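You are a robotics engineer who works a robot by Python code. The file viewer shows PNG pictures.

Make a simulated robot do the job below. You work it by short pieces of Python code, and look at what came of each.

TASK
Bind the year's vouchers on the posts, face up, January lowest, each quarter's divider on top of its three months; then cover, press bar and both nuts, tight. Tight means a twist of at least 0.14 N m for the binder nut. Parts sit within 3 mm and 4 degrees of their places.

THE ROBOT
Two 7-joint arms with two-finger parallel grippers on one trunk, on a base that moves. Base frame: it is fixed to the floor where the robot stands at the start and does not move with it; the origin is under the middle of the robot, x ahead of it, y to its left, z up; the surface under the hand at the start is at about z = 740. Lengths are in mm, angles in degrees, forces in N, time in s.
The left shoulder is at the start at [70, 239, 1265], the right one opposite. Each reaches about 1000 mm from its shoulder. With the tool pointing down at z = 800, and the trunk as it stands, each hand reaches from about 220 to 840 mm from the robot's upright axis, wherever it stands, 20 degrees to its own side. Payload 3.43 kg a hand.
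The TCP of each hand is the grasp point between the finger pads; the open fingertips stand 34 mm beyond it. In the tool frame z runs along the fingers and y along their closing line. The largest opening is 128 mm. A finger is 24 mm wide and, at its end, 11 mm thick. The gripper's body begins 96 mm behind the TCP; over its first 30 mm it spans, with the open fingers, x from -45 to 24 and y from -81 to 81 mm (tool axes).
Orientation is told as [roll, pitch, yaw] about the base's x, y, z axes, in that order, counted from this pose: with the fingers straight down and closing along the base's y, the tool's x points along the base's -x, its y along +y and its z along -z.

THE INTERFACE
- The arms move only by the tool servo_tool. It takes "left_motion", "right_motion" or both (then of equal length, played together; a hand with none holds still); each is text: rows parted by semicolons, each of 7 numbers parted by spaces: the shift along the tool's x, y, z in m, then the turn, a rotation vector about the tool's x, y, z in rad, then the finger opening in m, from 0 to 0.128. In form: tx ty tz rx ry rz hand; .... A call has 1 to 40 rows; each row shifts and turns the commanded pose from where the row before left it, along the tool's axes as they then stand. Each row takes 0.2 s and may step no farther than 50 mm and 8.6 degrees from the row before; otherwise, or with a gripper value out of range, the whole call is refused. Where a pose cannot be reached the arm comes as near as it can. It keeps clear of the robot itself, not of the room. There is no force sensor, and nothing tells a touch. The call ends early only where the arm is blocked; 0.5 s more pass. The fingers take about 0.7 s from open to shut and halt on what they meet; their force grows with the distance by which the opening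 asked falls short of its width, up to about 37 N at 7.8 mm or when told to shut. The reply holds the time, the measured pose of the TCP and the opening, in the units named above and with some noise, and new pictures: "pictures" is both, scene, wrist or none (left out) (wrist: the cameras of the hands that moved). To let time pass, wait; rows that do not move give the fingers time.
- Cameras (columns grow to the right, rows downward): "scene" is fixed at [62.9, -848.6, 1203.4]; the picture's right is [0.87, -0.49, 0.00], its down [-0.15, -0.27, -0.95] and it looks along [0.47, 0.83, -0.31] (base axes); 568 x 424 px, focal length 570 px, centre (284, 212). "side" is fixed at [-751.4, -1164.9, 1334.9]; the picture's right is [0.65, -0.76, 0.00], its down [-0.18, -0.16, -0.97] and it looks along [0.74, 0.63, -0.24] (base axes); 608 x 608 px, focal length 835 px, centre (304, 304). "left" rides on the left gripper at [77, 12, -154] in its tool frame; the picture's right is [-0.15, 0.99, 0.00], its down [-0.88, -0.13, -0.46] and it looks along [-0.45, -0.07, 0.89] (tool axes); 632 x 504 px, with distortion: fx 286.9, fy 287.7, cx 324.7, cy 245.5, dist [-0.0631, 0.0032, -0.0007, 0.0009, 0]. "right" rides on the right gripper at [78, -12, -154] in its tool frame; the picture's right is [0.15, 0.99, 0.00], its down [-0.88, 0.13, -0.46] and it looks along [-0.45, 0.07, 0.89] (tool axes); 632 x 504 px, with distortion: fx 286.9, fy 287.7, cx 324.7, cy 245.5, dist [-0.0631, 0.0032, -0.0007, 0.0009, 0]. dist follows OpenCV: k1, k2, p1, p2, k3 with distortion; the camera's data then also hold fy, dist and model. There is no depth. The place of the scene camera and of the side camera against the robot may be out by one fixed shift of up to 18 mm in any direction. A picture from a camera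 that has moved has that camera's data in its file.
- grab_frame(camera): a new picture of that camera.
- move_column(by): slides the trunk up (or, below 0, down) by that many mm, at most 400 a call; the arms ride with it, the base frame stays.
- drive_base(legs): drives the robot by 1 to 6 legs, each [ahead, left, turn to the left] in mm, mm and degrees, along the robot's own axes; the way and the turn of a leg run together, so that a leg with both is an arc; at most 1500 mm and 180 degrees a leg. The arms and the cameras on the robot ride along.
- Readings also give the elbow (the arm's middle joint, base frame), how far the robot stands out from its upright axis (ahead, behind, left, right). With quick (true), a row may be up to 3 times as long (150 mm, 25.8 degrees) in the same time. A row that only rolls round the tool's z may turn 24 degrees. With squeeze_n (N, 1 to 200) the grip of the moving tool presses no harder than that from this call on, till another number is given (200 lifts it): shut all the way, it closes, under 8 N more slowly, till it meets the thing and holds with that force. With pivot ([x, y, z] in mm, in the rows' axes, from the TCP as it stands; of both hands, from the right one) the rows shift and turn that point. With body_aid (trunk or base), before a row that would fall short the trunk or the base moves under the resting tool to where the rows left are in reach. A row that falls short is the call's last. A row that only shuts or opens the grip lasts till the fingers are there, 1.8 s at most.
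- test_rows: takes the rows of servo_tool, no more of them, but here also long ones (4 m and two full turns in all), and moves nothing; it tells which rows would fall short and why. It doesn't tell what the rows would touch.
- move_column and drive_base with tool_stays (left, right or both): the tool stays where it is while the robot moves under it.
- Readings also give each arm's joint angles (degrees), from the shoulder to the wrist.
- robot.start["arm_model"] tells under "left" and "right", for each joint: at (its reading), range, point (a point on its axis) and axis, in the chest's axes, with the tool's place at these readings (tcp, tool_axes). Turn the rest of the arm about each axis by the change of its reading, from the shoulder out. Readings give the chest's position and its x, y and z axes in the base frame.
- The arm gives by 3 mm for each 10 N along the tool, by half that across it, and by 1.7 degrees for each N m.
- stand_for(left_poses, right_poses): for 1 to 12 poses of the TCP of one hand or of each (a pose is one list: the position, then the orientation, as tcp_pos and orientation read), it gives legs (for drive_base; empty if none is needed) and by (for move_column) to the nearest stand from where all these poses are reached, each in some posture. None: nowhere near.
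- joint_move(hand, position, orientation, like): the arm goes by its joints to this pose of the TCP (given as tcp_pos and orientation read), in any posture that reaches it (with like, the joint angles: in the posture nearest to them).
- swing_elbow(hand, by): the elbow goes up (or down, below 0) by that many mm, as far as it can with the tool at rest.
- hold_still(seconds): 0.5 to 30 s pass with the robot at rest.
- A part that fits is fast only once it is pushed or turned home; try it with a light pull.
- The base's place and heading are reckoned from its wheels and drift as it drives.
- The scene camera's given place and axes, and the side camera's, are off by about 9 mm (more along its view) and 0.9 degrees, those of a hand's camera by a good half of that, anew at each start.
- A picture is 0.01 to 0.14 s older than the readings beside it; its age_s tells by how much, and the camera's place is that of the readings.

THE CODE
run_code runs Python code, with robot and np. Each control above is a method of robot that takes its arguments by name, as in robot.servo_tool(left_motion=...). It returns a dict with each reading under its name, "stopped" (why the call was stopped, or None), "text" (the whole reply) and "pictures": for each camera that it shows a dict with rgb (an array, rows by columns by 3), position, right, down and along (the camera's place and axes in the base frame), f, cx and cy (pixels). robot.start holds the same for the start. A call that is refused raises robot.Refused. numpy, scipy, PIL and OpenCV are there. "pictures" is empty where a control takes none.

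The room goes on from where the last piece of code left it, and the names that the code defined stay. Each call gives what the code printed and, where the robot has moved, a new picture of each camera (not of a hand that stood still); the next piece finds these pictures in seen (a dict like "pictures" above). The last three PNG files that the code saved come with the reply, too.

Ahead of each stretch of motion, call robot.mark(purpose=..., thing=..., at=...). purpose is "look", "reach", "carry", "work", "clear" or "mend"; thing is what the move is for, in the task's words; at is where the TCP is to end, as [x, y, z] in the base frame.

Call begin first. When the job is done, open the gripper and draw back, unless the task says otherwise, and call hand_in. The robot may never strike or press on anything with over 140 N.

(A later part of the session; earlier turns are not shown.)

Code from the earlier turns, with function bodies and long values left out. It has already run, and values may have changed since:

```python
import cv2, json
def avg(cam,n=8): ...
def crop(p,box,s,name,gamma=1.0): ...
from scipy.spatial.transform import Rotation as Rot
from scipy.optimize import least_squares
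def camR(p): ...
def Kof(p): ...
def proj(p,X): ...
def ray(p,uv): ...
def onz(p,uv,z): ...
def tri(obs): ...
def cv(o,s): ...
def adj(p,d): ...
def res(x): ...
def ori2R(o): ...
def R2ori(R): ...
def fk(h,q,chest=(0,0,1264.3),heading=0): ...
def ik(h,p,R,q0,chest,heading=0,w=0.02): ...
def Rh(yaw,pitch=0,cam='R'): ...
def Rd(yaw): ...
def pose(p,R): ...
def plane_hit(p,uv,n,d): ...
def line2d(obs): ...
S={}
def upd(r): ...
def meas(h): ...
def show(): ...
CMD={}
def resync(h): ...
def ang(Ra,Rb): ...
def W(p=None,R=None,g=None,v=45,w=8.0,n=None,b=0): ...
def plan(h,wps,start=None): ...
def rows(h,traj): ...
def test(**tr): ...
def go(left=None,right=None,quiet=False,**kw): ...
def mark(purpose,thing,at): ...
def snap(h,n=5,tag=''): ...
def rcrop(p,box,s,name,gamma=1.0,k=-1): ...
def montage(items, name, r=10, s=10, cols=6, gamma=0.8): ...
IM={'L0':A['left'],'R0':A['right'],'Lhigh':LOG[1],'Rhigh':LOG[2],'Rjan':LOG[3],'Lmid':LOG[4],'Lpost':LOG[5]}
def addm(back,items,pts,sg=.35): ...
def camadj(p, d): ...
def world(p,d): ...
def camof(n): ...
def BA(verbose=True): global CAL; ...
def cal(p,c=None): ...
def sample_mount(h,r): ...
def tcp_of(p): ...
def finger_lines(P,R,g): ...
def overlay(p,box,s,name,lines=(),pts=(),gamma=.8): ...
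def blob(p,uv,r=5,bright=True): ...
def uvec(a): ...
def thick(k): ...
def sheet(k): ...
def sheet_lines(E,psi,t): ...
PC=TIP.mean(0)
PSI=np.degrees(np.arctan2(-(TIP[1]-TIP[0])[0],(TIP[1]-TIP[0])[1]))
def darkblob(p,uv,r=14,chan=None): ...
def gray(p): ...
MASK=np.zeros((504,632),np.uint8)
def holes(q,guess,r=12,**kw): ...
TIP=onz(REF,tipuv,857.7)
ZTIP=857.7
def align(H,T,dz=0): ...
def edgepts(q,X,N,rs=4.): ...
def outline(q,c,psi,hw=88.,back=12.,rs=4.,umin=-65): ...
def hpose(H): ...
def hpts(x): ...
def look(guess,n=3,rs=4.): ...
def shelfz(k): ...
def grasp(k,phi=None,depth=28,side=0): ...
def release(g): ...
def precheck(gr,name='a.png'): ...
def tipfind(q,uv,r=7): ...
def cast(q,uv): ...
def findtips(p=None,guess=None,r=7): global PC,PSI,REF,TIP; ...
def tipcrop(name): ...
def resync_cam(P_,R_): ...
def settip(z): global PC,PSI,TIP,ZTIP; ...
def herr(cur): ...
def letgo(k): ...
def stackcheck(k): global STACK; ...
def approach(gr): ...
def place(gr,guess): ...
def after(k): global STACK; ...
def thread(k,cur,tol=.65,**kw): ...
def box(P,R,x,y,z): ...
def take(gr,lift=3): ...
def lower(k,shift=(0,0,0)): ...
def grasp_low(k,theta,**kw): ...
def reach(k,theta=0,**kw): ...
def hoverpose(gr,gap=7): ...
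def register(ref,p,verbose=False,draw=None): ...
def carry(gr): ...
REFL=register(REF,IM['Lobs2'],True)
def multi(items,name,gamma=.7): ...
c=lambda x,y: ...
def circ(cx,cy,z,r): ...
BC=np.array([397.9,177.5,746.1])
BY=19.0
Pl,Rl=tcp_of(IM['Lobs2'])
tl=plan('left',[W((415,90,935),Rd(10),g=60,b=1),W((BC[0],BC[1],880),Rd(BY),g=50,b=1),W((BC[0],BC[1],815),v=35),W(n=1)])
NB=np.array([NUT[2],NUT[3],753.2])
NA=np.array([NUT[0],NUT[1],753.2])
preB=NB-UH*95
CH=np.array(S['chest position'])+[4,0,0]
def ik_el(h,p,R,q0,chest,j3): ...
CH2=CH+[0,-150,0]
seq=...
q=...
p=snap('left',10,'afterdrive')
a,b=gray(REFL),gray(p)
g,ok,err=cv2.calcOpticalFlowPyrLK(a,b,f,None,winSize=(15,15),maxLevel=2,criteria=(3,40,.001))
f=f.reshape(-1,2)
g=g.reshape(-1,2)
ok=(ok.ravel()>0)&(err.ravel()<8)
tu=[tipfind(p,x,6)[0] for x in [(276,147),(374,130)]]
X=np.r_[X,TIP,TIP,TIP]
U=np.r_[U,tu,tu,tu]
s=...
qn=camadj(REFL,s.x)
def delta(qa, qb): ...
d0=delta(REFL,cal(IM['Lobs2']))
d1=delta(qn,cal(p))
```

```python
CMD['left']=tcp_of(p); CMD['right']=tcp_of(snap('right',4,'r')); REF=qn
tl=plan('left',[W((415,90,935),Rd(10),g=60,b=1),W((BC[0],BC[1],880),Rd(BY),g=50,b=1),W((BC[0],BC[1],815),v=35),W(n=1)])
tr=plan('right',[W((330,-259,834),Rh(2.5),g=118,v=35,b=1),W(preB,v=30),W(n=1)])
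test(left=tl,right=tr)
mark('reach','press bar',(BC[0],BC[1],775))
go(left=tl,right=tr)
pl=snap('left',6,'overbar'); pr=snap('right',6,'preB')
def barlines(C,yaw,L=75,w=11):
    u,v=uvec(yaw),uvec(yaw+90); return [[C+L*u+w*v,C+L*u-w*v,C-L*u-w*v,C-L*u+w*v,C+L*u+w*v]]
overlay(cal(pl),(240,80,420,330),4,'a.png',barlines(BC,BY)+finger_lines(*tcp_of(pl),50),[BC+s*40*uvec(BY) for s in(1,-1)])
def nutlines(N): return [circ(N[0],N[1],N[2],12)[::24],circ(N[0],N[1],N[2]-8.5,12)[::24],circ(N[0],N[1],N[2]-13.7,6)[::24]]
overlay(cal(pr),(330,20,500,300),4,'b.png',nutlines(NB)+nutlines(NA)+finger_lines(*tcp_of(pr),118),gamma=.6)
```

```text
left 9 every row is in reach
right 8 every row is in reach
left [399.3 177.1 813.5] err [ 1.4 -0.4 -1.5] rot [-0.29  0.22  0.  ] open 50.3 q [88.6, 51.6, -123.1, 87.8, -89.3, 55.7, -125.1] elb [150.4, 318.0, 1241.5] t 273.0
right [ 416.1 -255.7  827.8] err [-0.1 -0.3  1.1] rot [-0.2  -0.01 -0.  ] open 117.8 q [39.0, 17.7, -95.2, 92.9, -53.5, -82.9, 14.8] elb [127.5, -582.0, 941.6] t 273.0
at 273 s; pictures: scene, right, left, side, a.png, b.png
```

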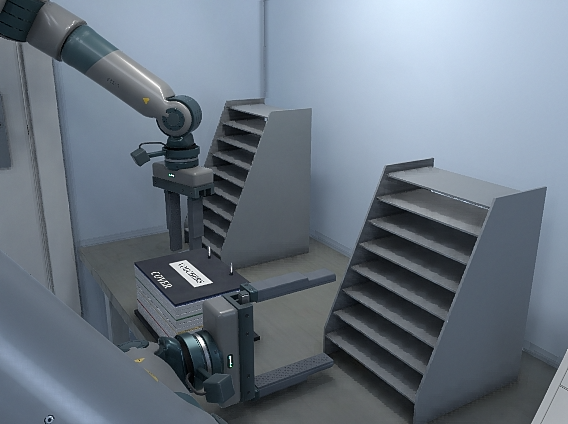

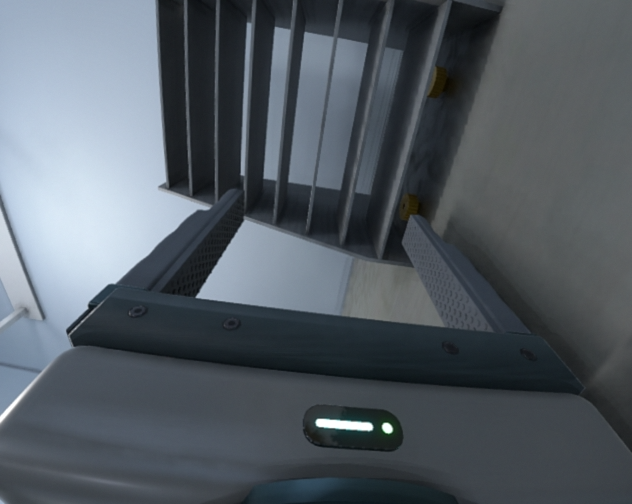

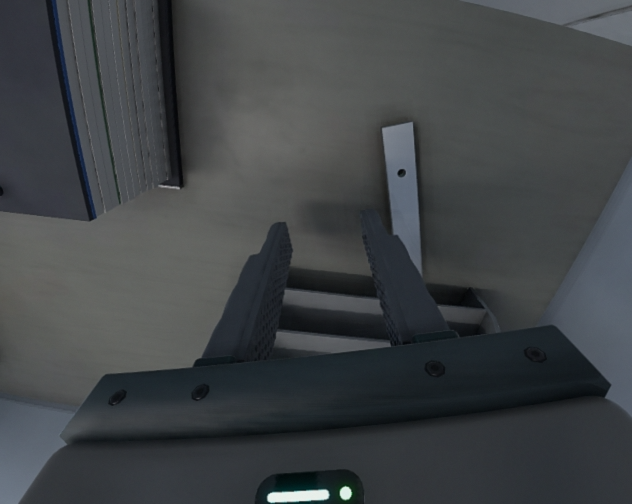

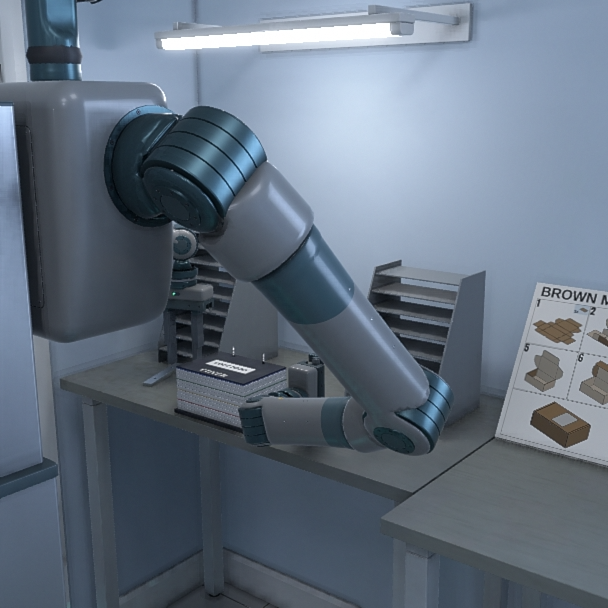

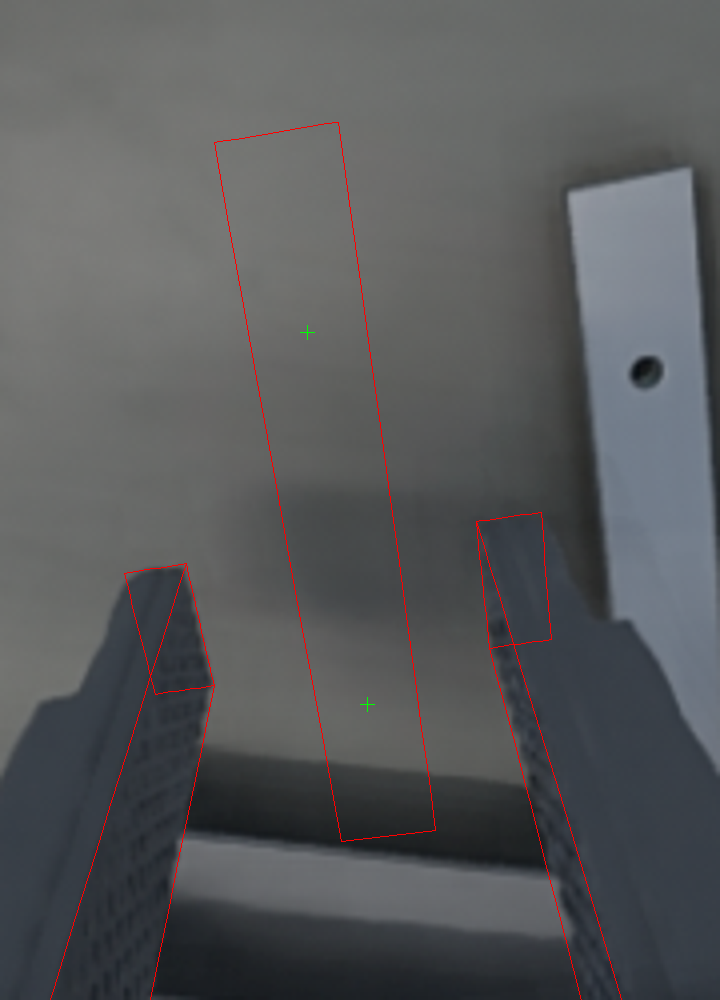

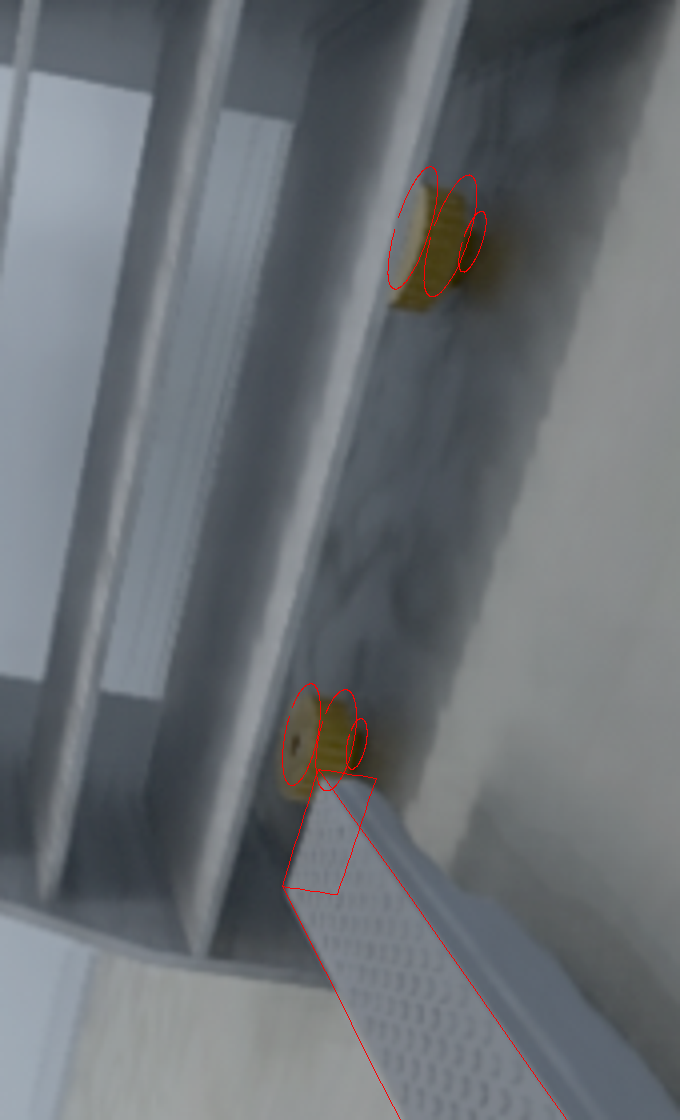

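```python
c=cv((240,80),4); q=cal(pl)
h1=onz(q,c(646,372),746.1)[0]; e=onz(q,[c(568,192),c(692,168),c(610,610),c(714,600)],746.1); print(h1,e)
def barfit(q,C,yaw,z=None,lo=-70,hi=0,end=True):
    x=np.r_[C[:2],yaw]; z=C[2]
    for it in range(3):
        u,v=uvec(x[2]),uvec(x[2]+90); Cc=np.r_[x[:2],z]; a=np.linspace(lo,hi,20); b=np.linspace(-7,7,6)
        X=np.r_[Cc+a[:,None]*u+11*v,Cc+a[:,None]*u-11*v,Cc-75*u+b[:,None]*v]; N=np.r_[[v]*20,[-v]*20,[-u]*6]; kd=np.r_[[0]*20,[1]*20,[2]*6]
        ep,sg=edgepts(q,X,N,4 if it==0 else 2); ok=sg>.6; Y0=onz(q,ep[ok],z); kk=kd[ok]
        def f(x):
            Y=Y0-np.r_[x[:2],z]; A_=Y@uvec(x[2]); B_=Y@uvec(x[2]+90); return np.where(kk==0,B_-11,np.where(kk==1,-B_-11,-A_-75))/.2
        s=least_squares(f,x,loss='cauchy'); x=s.x
    return x,np.median(abs(s.fun))*.2
d=(e[2]-e[0])/np.linalg.norm(e[2]-e[0])+(e[3]-e[1])/np.linalg.norm(e[3]-e[1]); y0=np.degrees(np.arctan2(d[1],d[0]))
x,r_=barfit(q,h1+40*uvec(y0),y0); print(x,r_); BC=np.r_[x[:2],746.1]; BY=x[2]
overlay(q,(330,100,510,340),4,'a.png',barlines(BC,BY),[BC+s*40*uvec(BY) for s in(1,-1)])
sd_=avg('side',6); overlay(cal(sd_,'side'),(120,320,320,440),6,'b.png',barlines(BC,BY),list(TIP))
```

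```text
[355.56 229.   746.1 ] [[327.19 205.95 746.1 ]
 [319.06 226.65 746.1 ]
 [404.58 236.12 746.1 ]
 [398.41 256.97 746.1 ]]
[392.81 243.95  21.74] 0.09481386124911406
at 273 s; pictures: a.png, b.png
```

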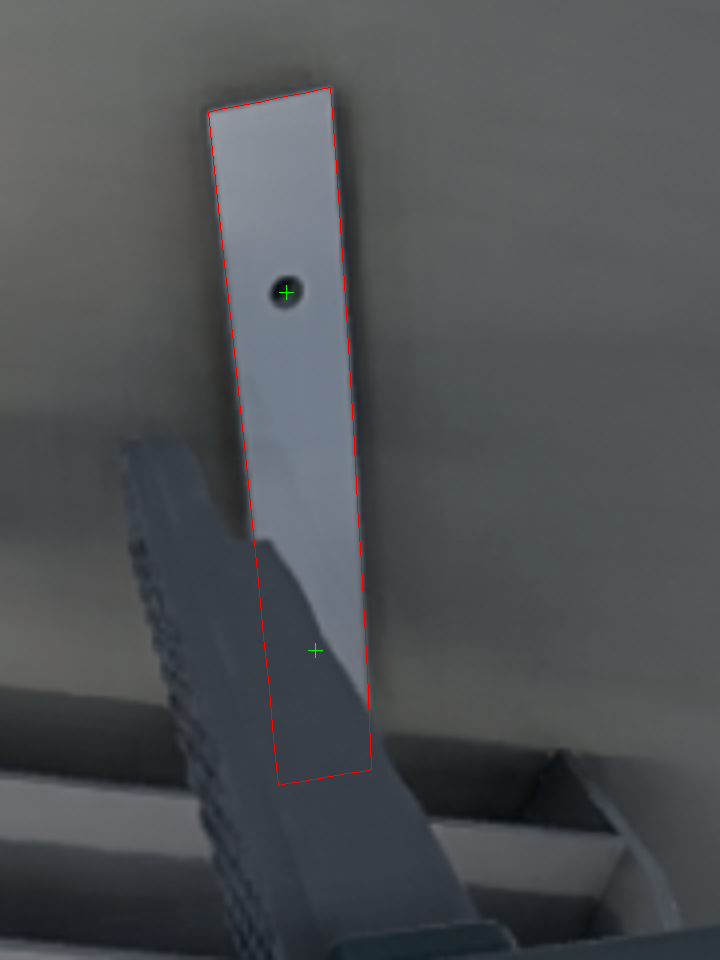

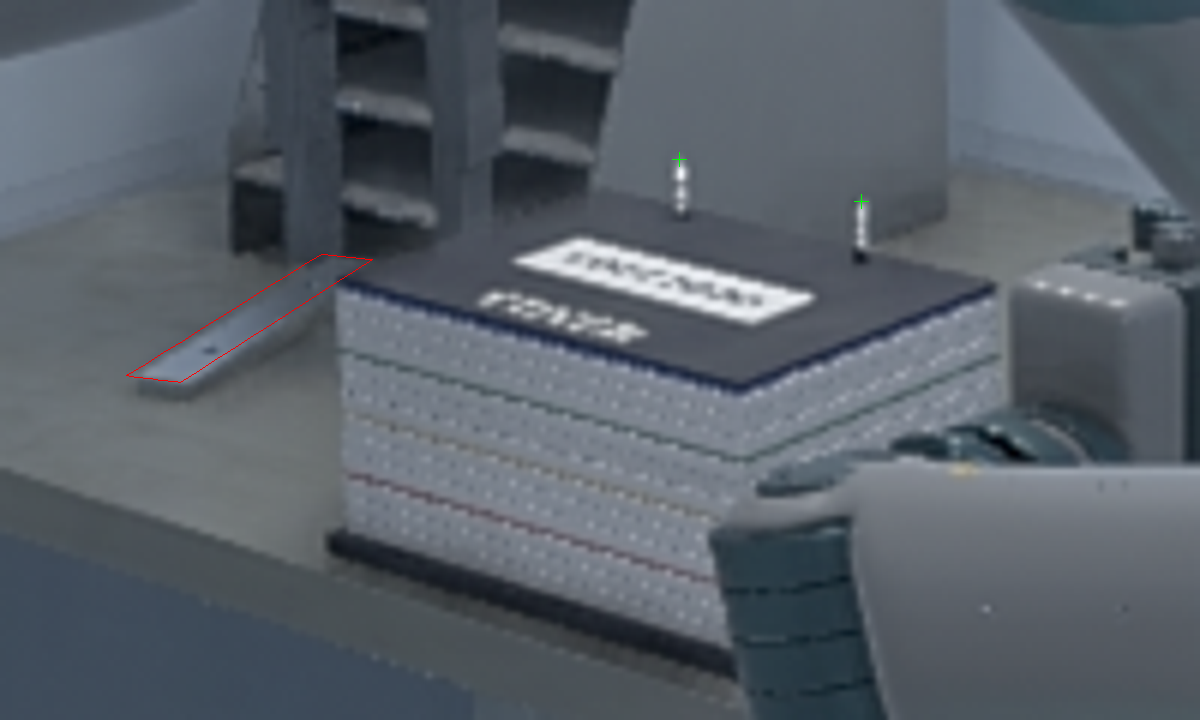

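```python
print(S['stands out'],S['robot x, y, heading'],S['left_elbow'])
CH=np.array(S['chest position'])+[4,0,0]
for nm,p,R in [('now',*CMD['left']),('bar815',np.array([*BC[:2],815]),Rd(BY)),('bar',np.array([*BC[:2],775]),Rd(BY))]:
    q=np.array(S['left_joint angles']); print(nm)
    for j3 in(-123,-130,-137,-144):
        q,e=ik_el('left',p,R,q,CH,j3); print('  ',q.round(),round(e,1),fk('left',q,CH)[2][3].round())
```

```text
[665.0, 299.0, 644.0, 405.0] [-205.8, -246.4, 0.3] [150.4, 318.0, 1241.5]
now
   [  88.   52. -123.   88.  -90.   56. -124.] 0.0 [ 156.  318. 1241.]
   [  92.   50. -130.   88.  -87.   52. -124.] 0.0 [ 165.  310. 1258.]
   [  96.   48. -137.   88.  -83.   48. -125.] 0.0 [ 176.  300. 1275.]
   [  99.   45. -144.   88.  -79.   43. -126.] 0.0 [ 187.  287. 1292.]
bar815
   [  88.   56. -123.   84.  -87.   55. -132.] 0.0 [ 129.  340. 1241.]
   [  92.   55. -130.   84.  -84.   52. -132.] 0.0 [ 139.  333. 1255.]
   [  95.   53. -137.   84.  -80.   48. -133.] 0.0 [ 149.  325. 1270.]
   [  99.   50. -144.   84.  -75.   44. -134.] 0.0 [ 160.  315. 1286.]
bar
   [  83.   54. -123.   80.  -87.   52. -133.] 0.0 [ 140.  329. 1219.]
   [  87.   53. -130.   80.  -83.   48. -133.] 0.0 [ 150.  323. 1233.]
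   [  90.   51. -137.   80.  -79.   45. -134.] 0.0 [ 160.  314. 1247.]
   [  93.   48. -144.   80.  -74.   41. -135.] 0.0 [ 172.  304. 1261.]
at 273 s; pictures: none, as the robot has not moved
```

```python
mark('reach','press bar',(BC[0],BC[1],775))
upd(robot.swing_elbow(hand='left',by=30)); print(S['left_elbow'],S['left_joint angles'])
CMD['left']=tcp_of(snap('left',5,'l'))
go(left=plan('left',[W((BC[0],BC[1]-8,800),Rd(BY),g=44,v=32,b=1),W((BC[0],BC[1],790),n=1),W(n=1)]))
pl=snap('left',6,'overbar'); q=cal(pl); P_,R_=tcp_of(pl); x,r_=barfit(q,BC,BY,hi=-15); print(x,r_,P_,R2ori(R_),S['stands out'])
overlay(q,(240,80,420,330),4,'a.png',barlines(np.r_[x[:2],746.1],x[2])+finger_lines(P_,R_,44),[np.r_[x[:2],746.1]+s*40*uvec(x[2]) for s in(1,-1)])
```

```text
[166.0, 302.9, 1268.5] [94.6, 48.2, -134.6, 87.6, -83.6, 49.0, -125.6]
left [393.1 244.6 787.8] err [ 0.3  0.6 -2.2] rot [ 0.06  0.13 -0.34] open 44.5 q [85.8, 54.4, -124.2, 80.7, -86.0, 52.5, -133.1] elb [133.4, 329.5, 1229.3] t 275.2
[392.64 245.37  21.73] 0.015030450407522267 [392.95 244.86 789.02] [ 0.24  0.1  21.49] [659.0, 299.0, 655.0, 404.0]
at 275 s; pictures: scene, left, side, a.png
```

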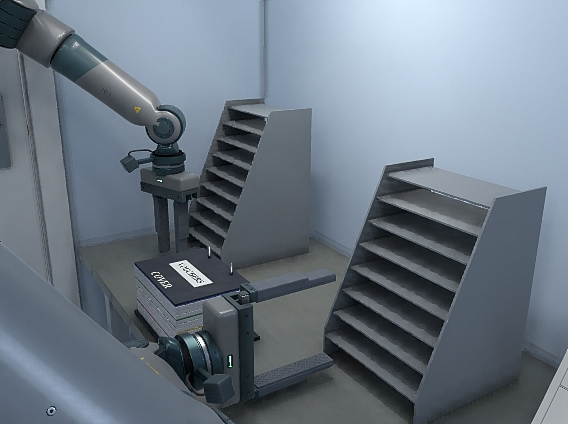

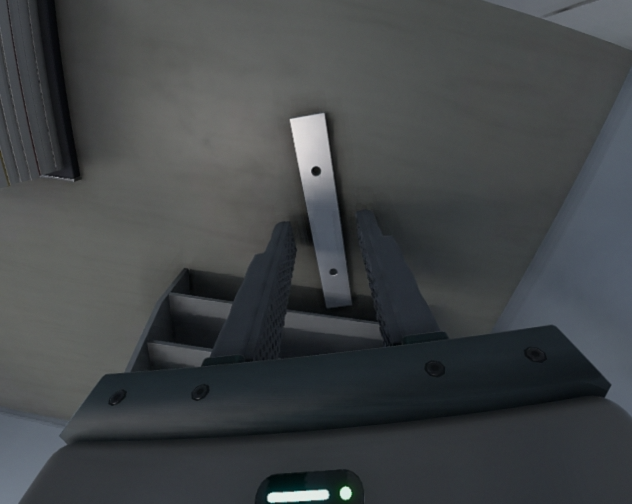

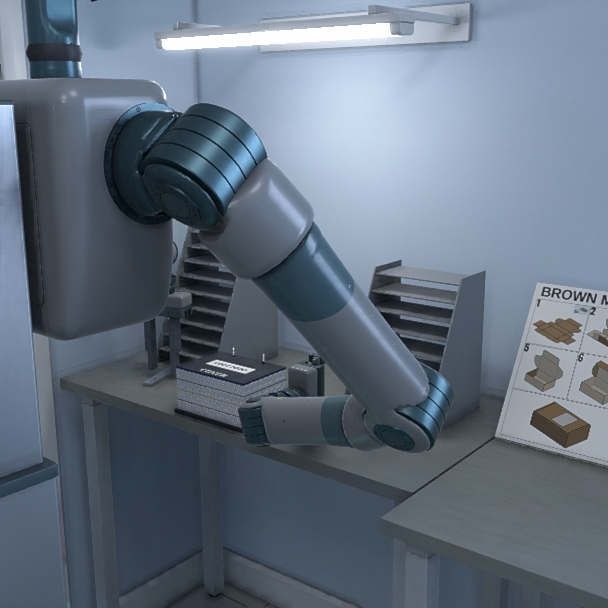

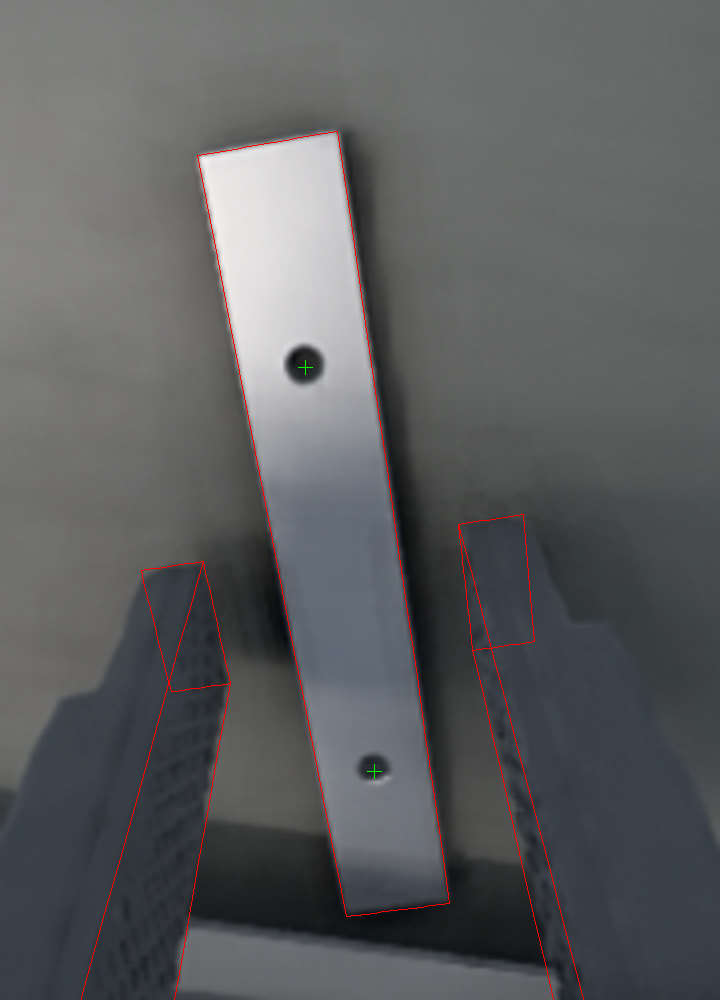

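```python
BC=np.r_[x[:2],746.1]; BY=x[2]; CMD['left']=(P_,R_)
go(left=plan('left',[W((BC[0],BC[1],775.3),Rd(BY),n=2),W(n=1),W(g=0,n=1)]))
hovB=np.r_[PC[:2],ZTIP+8+35.7]; mark('carry','press bar',hovB)
t=plan('left',[W((BC[0]-4,BC[1]-1.5,780),n=1),W((378,234,786),n=1),W((378,190,822),Rd(30),v=32,b=1),W((382,140,888),Rd(48),v=40,b=1),W((384,30,906),Rd(78),v=40,b=1),W(hovB,Rd(PSI+90),v=30),W(n=2)])
test(left=t); go(left=t)
pl=snap('left',6,'barhov'); crop(pl,(150,20,500,330),3.6,'a.png',.7)
```

```text
left [392.  245.7 775.5] err [-0.6  0.3  0.2] rot [-0.28 -0.11 -0.23] open 21.0 q [84.0, 53.9, -123.8, 79.3, -85.8, 50.9, -133.8] elb [135.3, 326.1, 1221.9] t 276.4
left 16 every row is in reach
left [382.2 -38.4 898.6] err [-2.  -2.2 -1.1] rot [-0.09 -0.2  -0.39] open 21.0 q [93.5, 37.2, -115.2, 104.0, -93.5, 66.7, -20.7] elb [224.4, 232.7, 1271.4] t 280.4
at 280 s; pictures: scene, left, side, a.png
```

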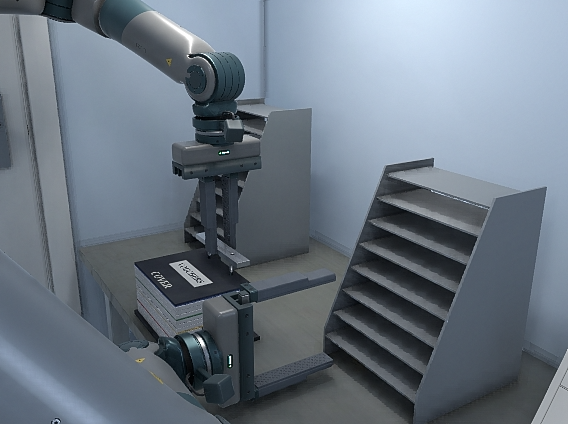

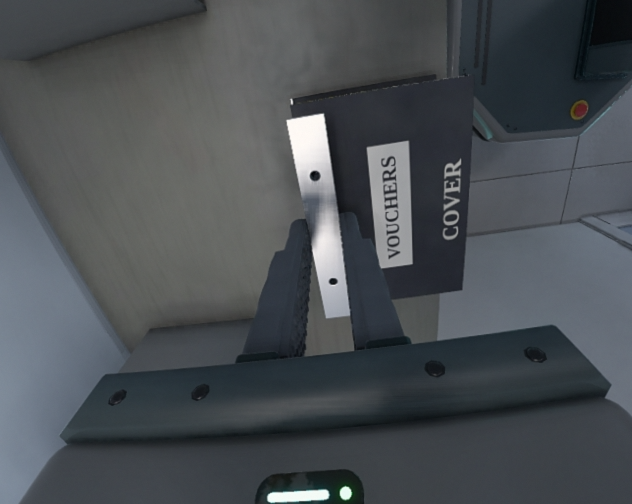

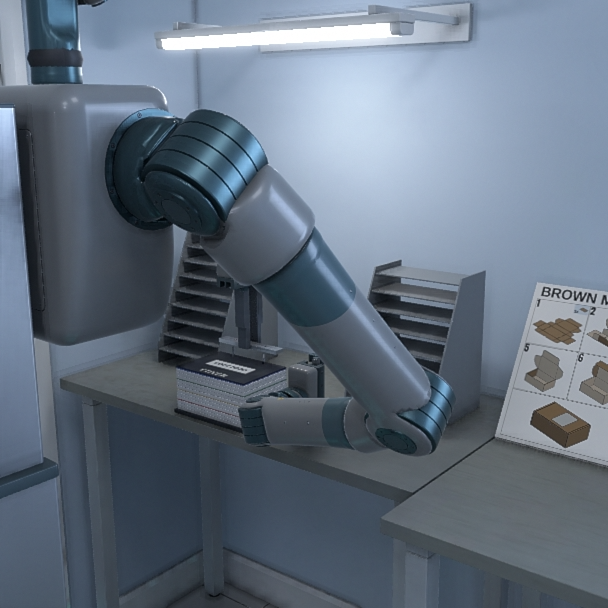

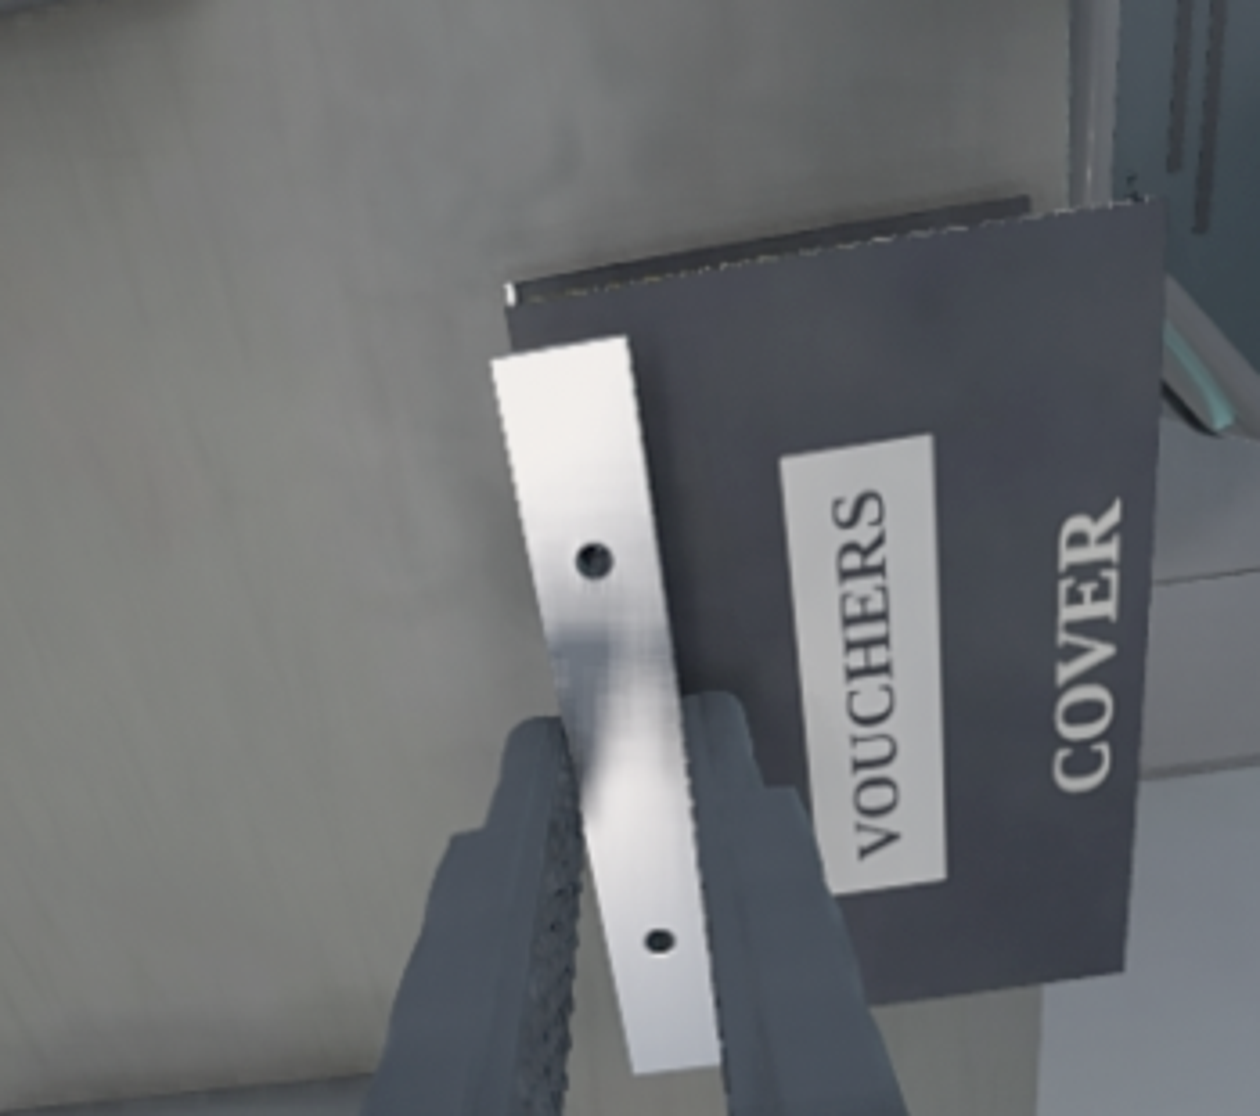

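```python
ZC=835.2
def rect_edges(x,z,which,fr=None,n=14):
    # x: cx,cy,yaw,half-depth,half-width ; sides: 0 +u, 1 -u, 2 +v, 3 -v
    u,v=uvec(x[2]),uvec(x[2]+90); C=np.r_[x[:2],z]; X=[];N=[];K=[]
    for k in which:
        a,b=(fr or {}).get(k,(-.85,.85)); s=np.linspace(a,b,n)[:,None]
        X.append(C+[u*x[3]+s*v*x[4],-u*x[3]+s*v*x[4],v*x[4]+s*u*x[3],-v*x[4]+s*u*x[3]][k]); N.append(np.tile([u,-u,v,-v][k],(n,1))); K+=[k]*n
    return np.concatenate(X),np.concatenate(N),np.array(K)
def rect_res(Y,K,x):
    Y=Y[:,:2]-x[:2]; a=Y@uvec(x[2])[:2]; b=Y@uvec(x[2]+90)[:2]; return np.choose(K,[a-x[3],-a-x[3],b-x[4],-b-x[4]])
def rectfit(q,x,z,which,fr=None):
    x=np.array(x,float)
    for it in range(3):
        X,N,K=rect_edges(x,z,which,fr); e,sg=edgepts(q,X,N,4 if it==0 else 2); ok=sg>.5; Y=onz(q,e[ok],z); x0=x.copy()
        s=least_squares(lambda x:np.r_[rect_res(Y,K[ok],x)/.15,(x-x0)*.01],x,loss='cauchy'); x=s.x
    return x,round(float(np.median(abs(s.fun[:-5]))*.15),3)
cs=onz(REFL,[cv((190,0),4)(*a) for a in[(223,227),(765,124),(779,301),(261,398)]],ZC); print(cs)
LAB,r_=rectfit(REFL,[*cs.mean(0)[:2],PSI,np.linalg.norm(cs[0]-cs[3])/2,np.linalg.norm(cs[0]-cs[1])/2],ZC,range(4)); print(LAB,r_)
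o,i=outline(REFL,np.r_[PC[:2],ZC],PSI,rs=2); print(o,i)
COV=np.r_[(o[:3]-uvec(o[3])*50.2)[:2],o[3],62.2,88]
TIPL=onz(REFL,[tipfind(REFL,x,3)[0] for x in proj(REFL,TIP)],ZTIP); print(TIPL-TIP)
def locate(p,sets,q0=None):
    q=q0 or cal(p); q=dict(q); q['rgb']=p['rgb']; base=q
    d=np.zeros(6)
    for it in range(3):
        q=camadj(base,d); data=[]
        for x,z,which,fr in sets:
            X,N,K=rect_edges(x,z,which,fr); e,sg=edgepts(q,X,N,6 if it==0 else 2); ok=sg>.5; data.append((x,z,e[ok],K[ok]))
        def f(d):
            qq=camadj(base,d); return np.r_[np.concatenate([rect_res(onz(qq,e,z),K,x) for x,z,e,K in data])/.2,d[:3]/3,d[3:]/.005]
        s=least_squares(f,d,loss='cauchy',x_scale=[1,1,1,.003,.003,.003]); d=s.x
    return camadj(base,d),(len(s.fun)-6,round(float(np.median(abs(s.fun[:-6]))*.2),3),d[:3].round(1),np.degrees(d[3:]).round(2))
SETS=[(LAB,ZC,range(4),{0:(-.9,.3),2:(-.9,.6)}),(COV,ZC,[1,2],{1:(-.2,.9),2:(-.9,-.05)})]
q,i=locate(pl,SETS); print(i)
c=cv((150,20),3.6); HUV=[darkblob(pl,c(594,560),4)[0],c(659,941)]
def smallblob(p,uv,r=6):
    g=p['rgb'].astype(float).mean(2); x0,y0=int(round(uv[0])),int(round(uv[1])); w=g[y0-r:y0+r,x0-r:x0+r]; yy,xx=np.mgrid[-r:r,-r:r]+.5
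    bg=np.percentile(w,85); lo=np.percentile(w,8); m=np.clip(((bg-w)/(bg-lo)-.25)/.4,0,1); return np.array([(m*xx).sum(),(m*yy).sum()])/m.sum()+[x0,y0]
HUV=[smallblob(pl,c(594,560),7),smallblob(pl,c(659,941),6)]; print(HUV,c(594,560),c(659,941))
def barholes(q):
    v=ray(q,HUV); d=v/-v[:,2:3]; zh=q['position'][2]-80/np.linalg.norm(d[0]-d[1]); return onz(q,HUV,zh)
H=barholes(q); print(H,TIPL-H); P_,R_=tcp_of(pl); print('holes in tool frame',(barholes(cal(pl))-P_)@R_)
def rl(x,z): u,v=uvec(x[2])*x[3],uvec(x[2]+90)*x[4]; C=np.r_[x[:2],z]; return [C+u+v,C+u-v,C-u-v,C-u+v,C+u+v]
overlay(q,(270,60,490,330),4,'a.png',[rl(LAB,ZC),rl(COV,ZC)],list(TIPL)+list(H))
```

```text
[[319.08 -91.74 835.2 ]
 [313.84  11.98 835.2 ]
 [343.78  13.65 835.2 ]
 [349.66 -90.48 835.2 ]]
[331.67 -39.19   2.94  15.23  51.93] 0.015
[383.71 -36.46 835.25   2.94] (61, 0.05, 0.93)
[[ 0.   -0.01  0.  ]
 [ 0.01 -0.01  0.  ]]
(84, 0.047, array([ 0.2, -6.1, -2.6]), array([-0.75, -0.35,  0.36]))
[array([315.14, 176.08]), array([333.26, 281.47])] (315.0, 175.55555555555554) (333.05555555555554, 281.38888888888886)
[[386.21 -82.53 870.84]
 [382.9   -2.6  870.84]] [[  0.12   6.31 -14.84]
 [ -0.76   6.45 -14.84]]
holes in tool frame [[ 40.18  -0.19  30.58]
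 [-39.82   0.03  30.61]]
at 280 s; pictures: a.png
```

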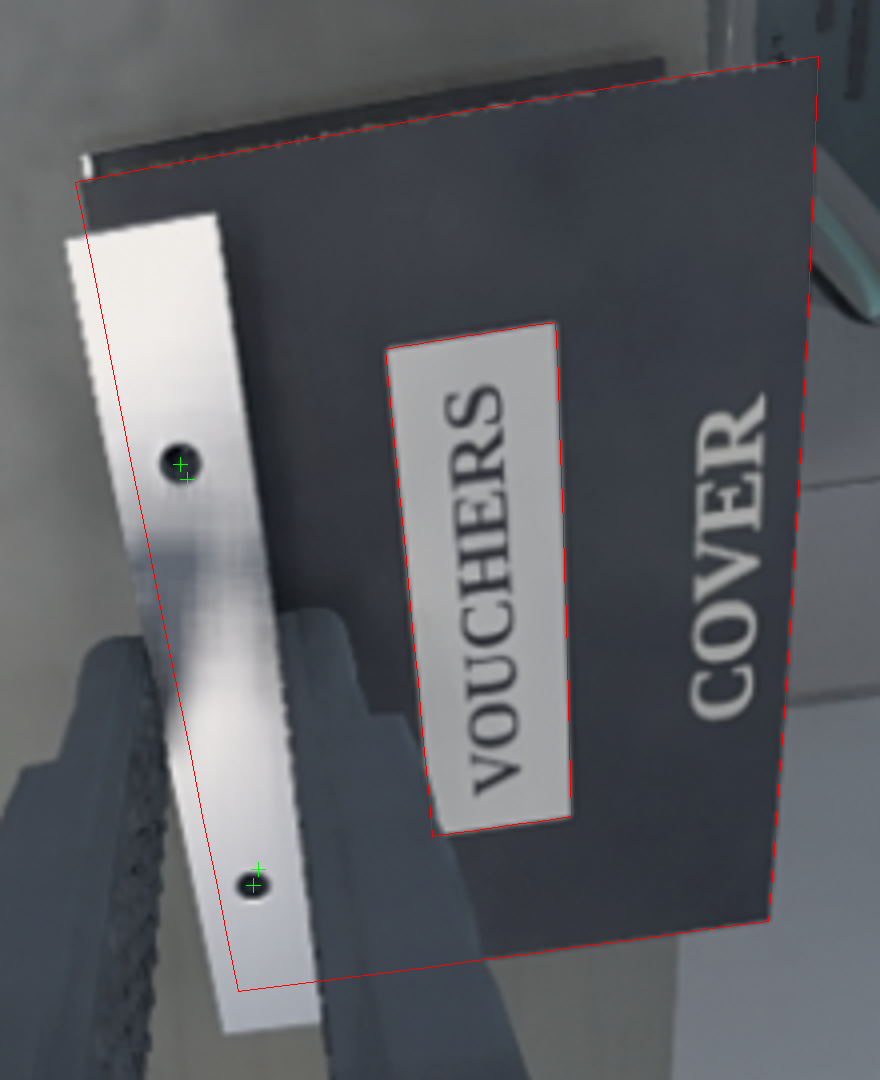

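```python
def locate(p,sets,tilt=.0008,q0=None):
    base=dict(q0 or cal(p)); base['rgb']=p['rgb']; d=np.zeros(6); R=camR(base)
    for it in range(3):
        q=camadj(base,d); data=[]
        for x,z,which,fr in sets:
            X,N,K=rect_edges(x,z,which,fr); e,sg=edgepts(q,X,N,6 if it==0 else 2); ok=sg>.5; data.append((x,z,e[ok],K[ok]))
        def f(d):
            qq=camadj(base,d); w=R@d[3:]
            return np.r_[np.concatenate([rect_res(onz(qq,e,z),K,x) for x,z,e,K in data])/.3,d[:3]/5,w[:2]/tilt,w[2]/.02]
        s=least_squares(f,d,loss='soft_l1',x_scale=[1,1,1,.003,.003,.003]); d=s.x
    return camadj(base,d),(len(s.fun)-6,round(float(np.median(abs(s.fun[:-6]))*.3),3),(R@d[:3]).round(1),np.degrees(R@d[3:]).round(2))
L1=[(LAB,ZC,range(4),{0:(-.9,.3),2:(-.9,.6)})]
for nm,sets,tl_ in [('label',L1,1e-4),('label free',L1,.003),('both',SETS,1e-4),('both free',SETS,.003),('label+far',L1+[(COV,ZC,[2],{2:(-.9,-.05)})],1e-4)]:
    q,i=locate(pl,sets,tl_); print(nm,i,hpose(TIPL)-hpose(barholes(q)))
print('kin',hpose(TIPL)-hpose(barholes(cal(pl))),P_,R2ori(R_))
```

```text
label (56, 0.022, array([ 0.5, -3.9,  1.5]), array([ 0.  , -0.  , -0.24])) [ -0.69   5.62 -14.7    0.34]
label free (56, 0.022, array([ 0.4, -3.9,  1.5]), array([ 0.01, -0.01, -0.24])) [ -0.68   5.63 -14.71   0.34]
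both (84, 0.087, array([ 0.2, -4.1,  1.6]), array([ 0.  , -0.  , -0.51])) [ -0.81   5.84 -14.77   0.61]
both free (84, 0.052, array([-0.4, -5.9, -0.1]), array([ 0.55, -0.11, -0.48])) [ -0.47   6.23 -14.72   0.62]
label+far (70, 0.075, array([ 0.4, -4.1,  1.8]), array([ 0.  ,  0.  , -0.37])) [ -0.76   5.81 -15.03   0.46]
kin [  0.14   1.7  -13.18   0.09] [383.9  -37.72 899.78] [-0.22 -0.02 92.74]
at 280 s; pictures: none, as the robot has not moved
```

```python
def alignL(H,T,dz=0):
    a=np.arctan2(*(T[1]-T[0])[1::-1])-np.arctan2(*(H[1]-H[0])[1::-1]); Q=Rot.from_euler('z',a).as_matrix()
    p,R=CMD['left']; hc=H.mean(0); tc=T.mean(0).copy(); tc[2]=hc[2]+dz
    return Q@(p-hc)+tc,Q@R
def barlook():
    p=snap('left',4,'bar'); q,i=locate(p,L1,.0005); H=barholes(q); print(' bar',hpose(H)-hpose(TIPL),i); return H,q
q,i=locate(pl,L1,.0005); H=barholes(q)
p1,R1=alignL(H,TIPL,ZTIP+2.5+6.3-H[0,2])
go(left=plan('left',[W(p1,R1,n=1),W(n=2)])); H,q=barlook()
overlay(q,(280,140,380,310),6,'a.png',[],list(TIPL))
```

```text
left [382.3 -30.7 893.2] err [-1.2 -0.1 -0.6] rot [-0.18 -0.31 -0.13] open 21.0 q [93.0, 37.8, -115.4, 103.8, -93.9, 66.3, -20.8] elb [219.3, 236.2, 1268.4] t 281.2
 bar [0.72 0.69 8.55 0.19] (56, 0.025, array([ 0.9, -3. ,  1.4]), array([-0.  , -0.  , -0.19]))
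at 281 s; pictures: scene, left, side, a.png
```

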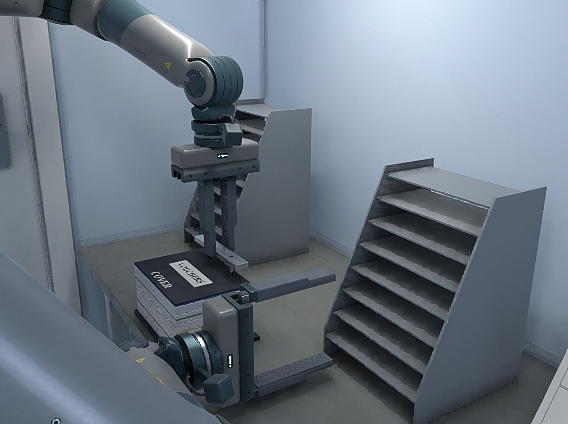

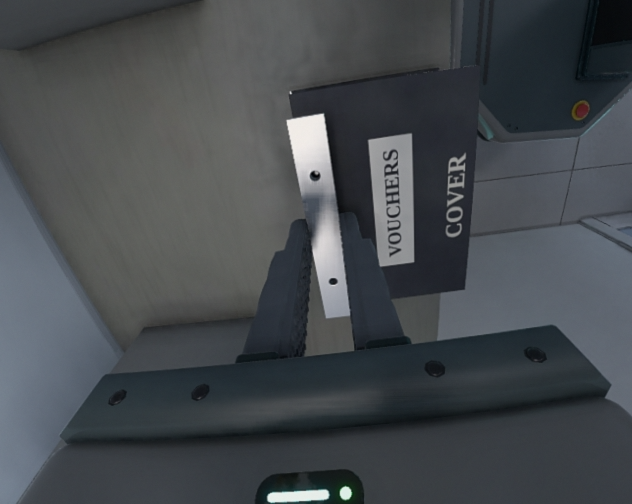

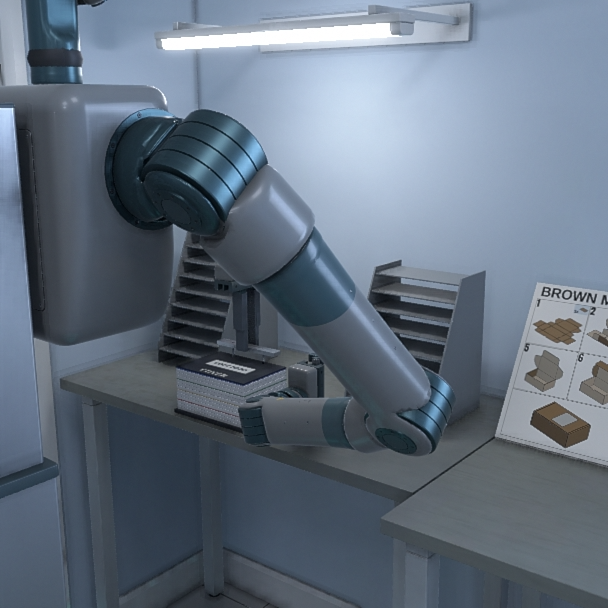

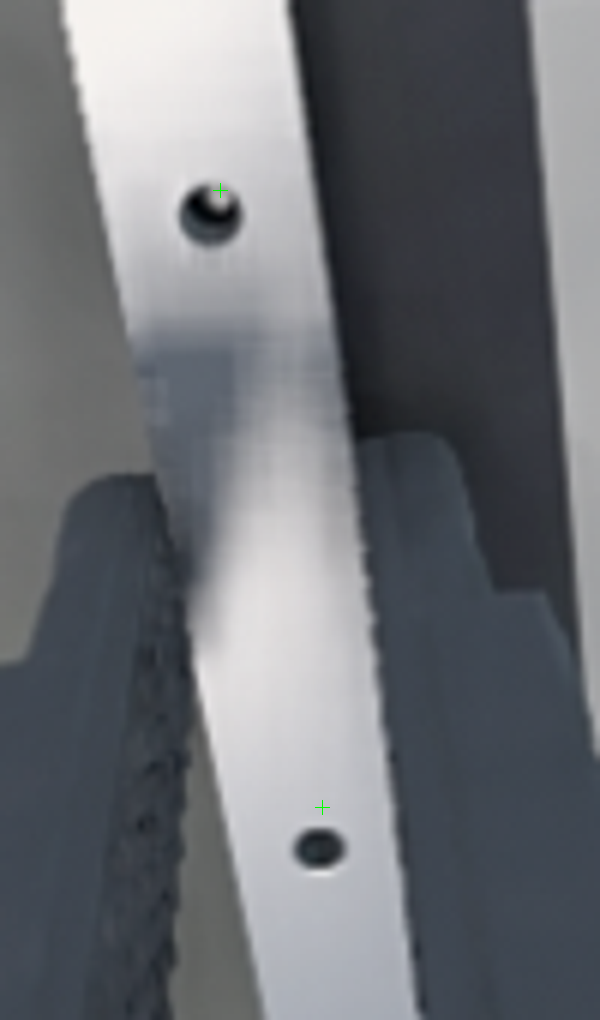

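```python
p1,R1=alignL(H,TIPL,-.3); p0=CMD['left'][0]; p1=p0+(p1-p0)*.85
go(left=plan('left',[W(p1,R1,n=1),W(n=2)])); H,q=barlook()
e=hpose(TIPL)-hpose(H)
if np.linalg.norm((TIPL-H)[:,:2],axis=1).max()<.8:
    p1=CMD['left'][0]+[e[0]*.6,e[1]*.6,0]
    go(left=plan('left',[W(p1-[0,0,2],n=1),W(p1-[0,0,8],n=2),W(n=2)])); H,q=barlook()
overlay(q,(280,140,380,310),6,'a.png',[],list(TIPL))
```

```text
left [381.9 -30.3 892.8] err [-1.   0.8 -0.7] rot [-0.19 -0.21 -0.14] open 21.0 q [93.0, 37.8, -115.4, 103.9, -93.9, 66.3, -20.8] elb [219.3, 236.2, 1268.4] t 281.8
 bar [0.08 0.88 8.28 0.18] (56, 0.024, array([ 0.6, -3.2,  1.4]), array([ 0.  , -0.  , -0.19]))
at 282 s; pictures: scene, side, a.png
```

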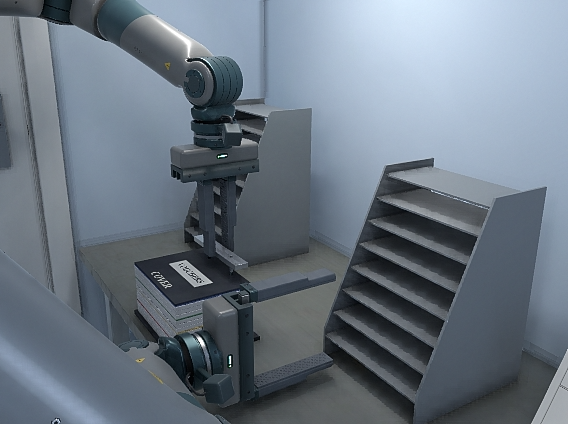

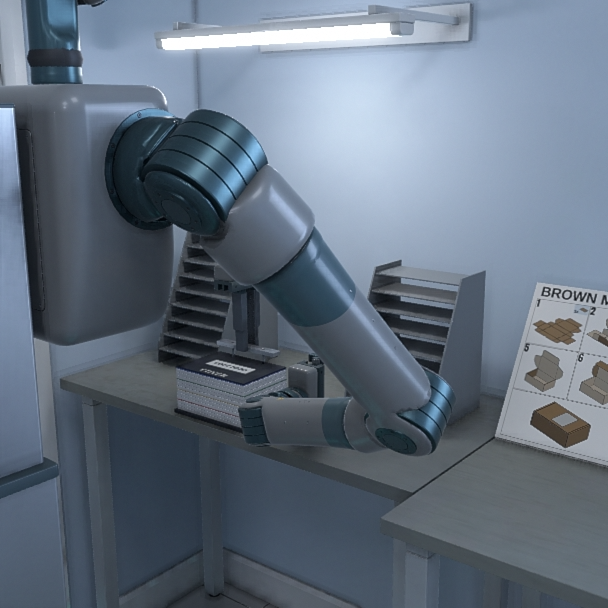

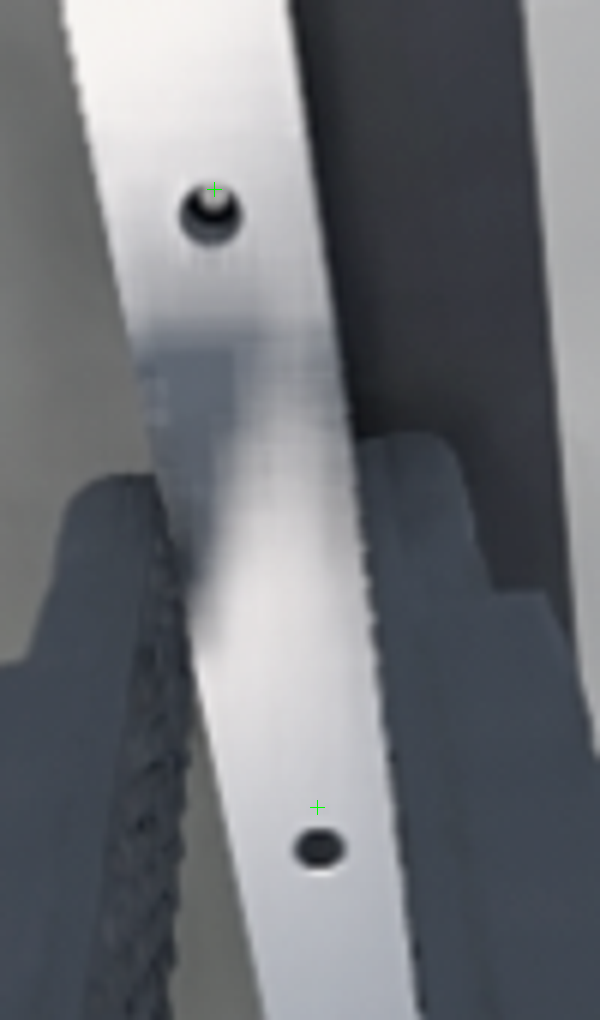

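```python
p1=CMD['left'][0]+[0,-.6,0]
go(left=plan('left',[W(p1-[0,0,1.5],n=1),W(p1-[0,0,7],n=2),W(n=2)])); H,q=barlook()
overlay(q,(280,140,380,310),6,'a.png',[],list(TIPL))
```

```text
left [382.  -32.5 886.6] err [-0.9 -0.8  0.1] rot [-0.09 -0.21  0.06] open 21.0 q [92.3, 37.6, -115.5, 103.4, -94.5, 65.8, -20.7] elb [222.7, 233.8, 1263.2] t 282.9
 bar [0.29 0.39 1.57 0.17] (56, 0.023, array([-0.1, -2.2,  2.1]), array([ 0.  ,  0.  , -0.24]))
at 283 s; pictures: scene, left, side, a.png
```

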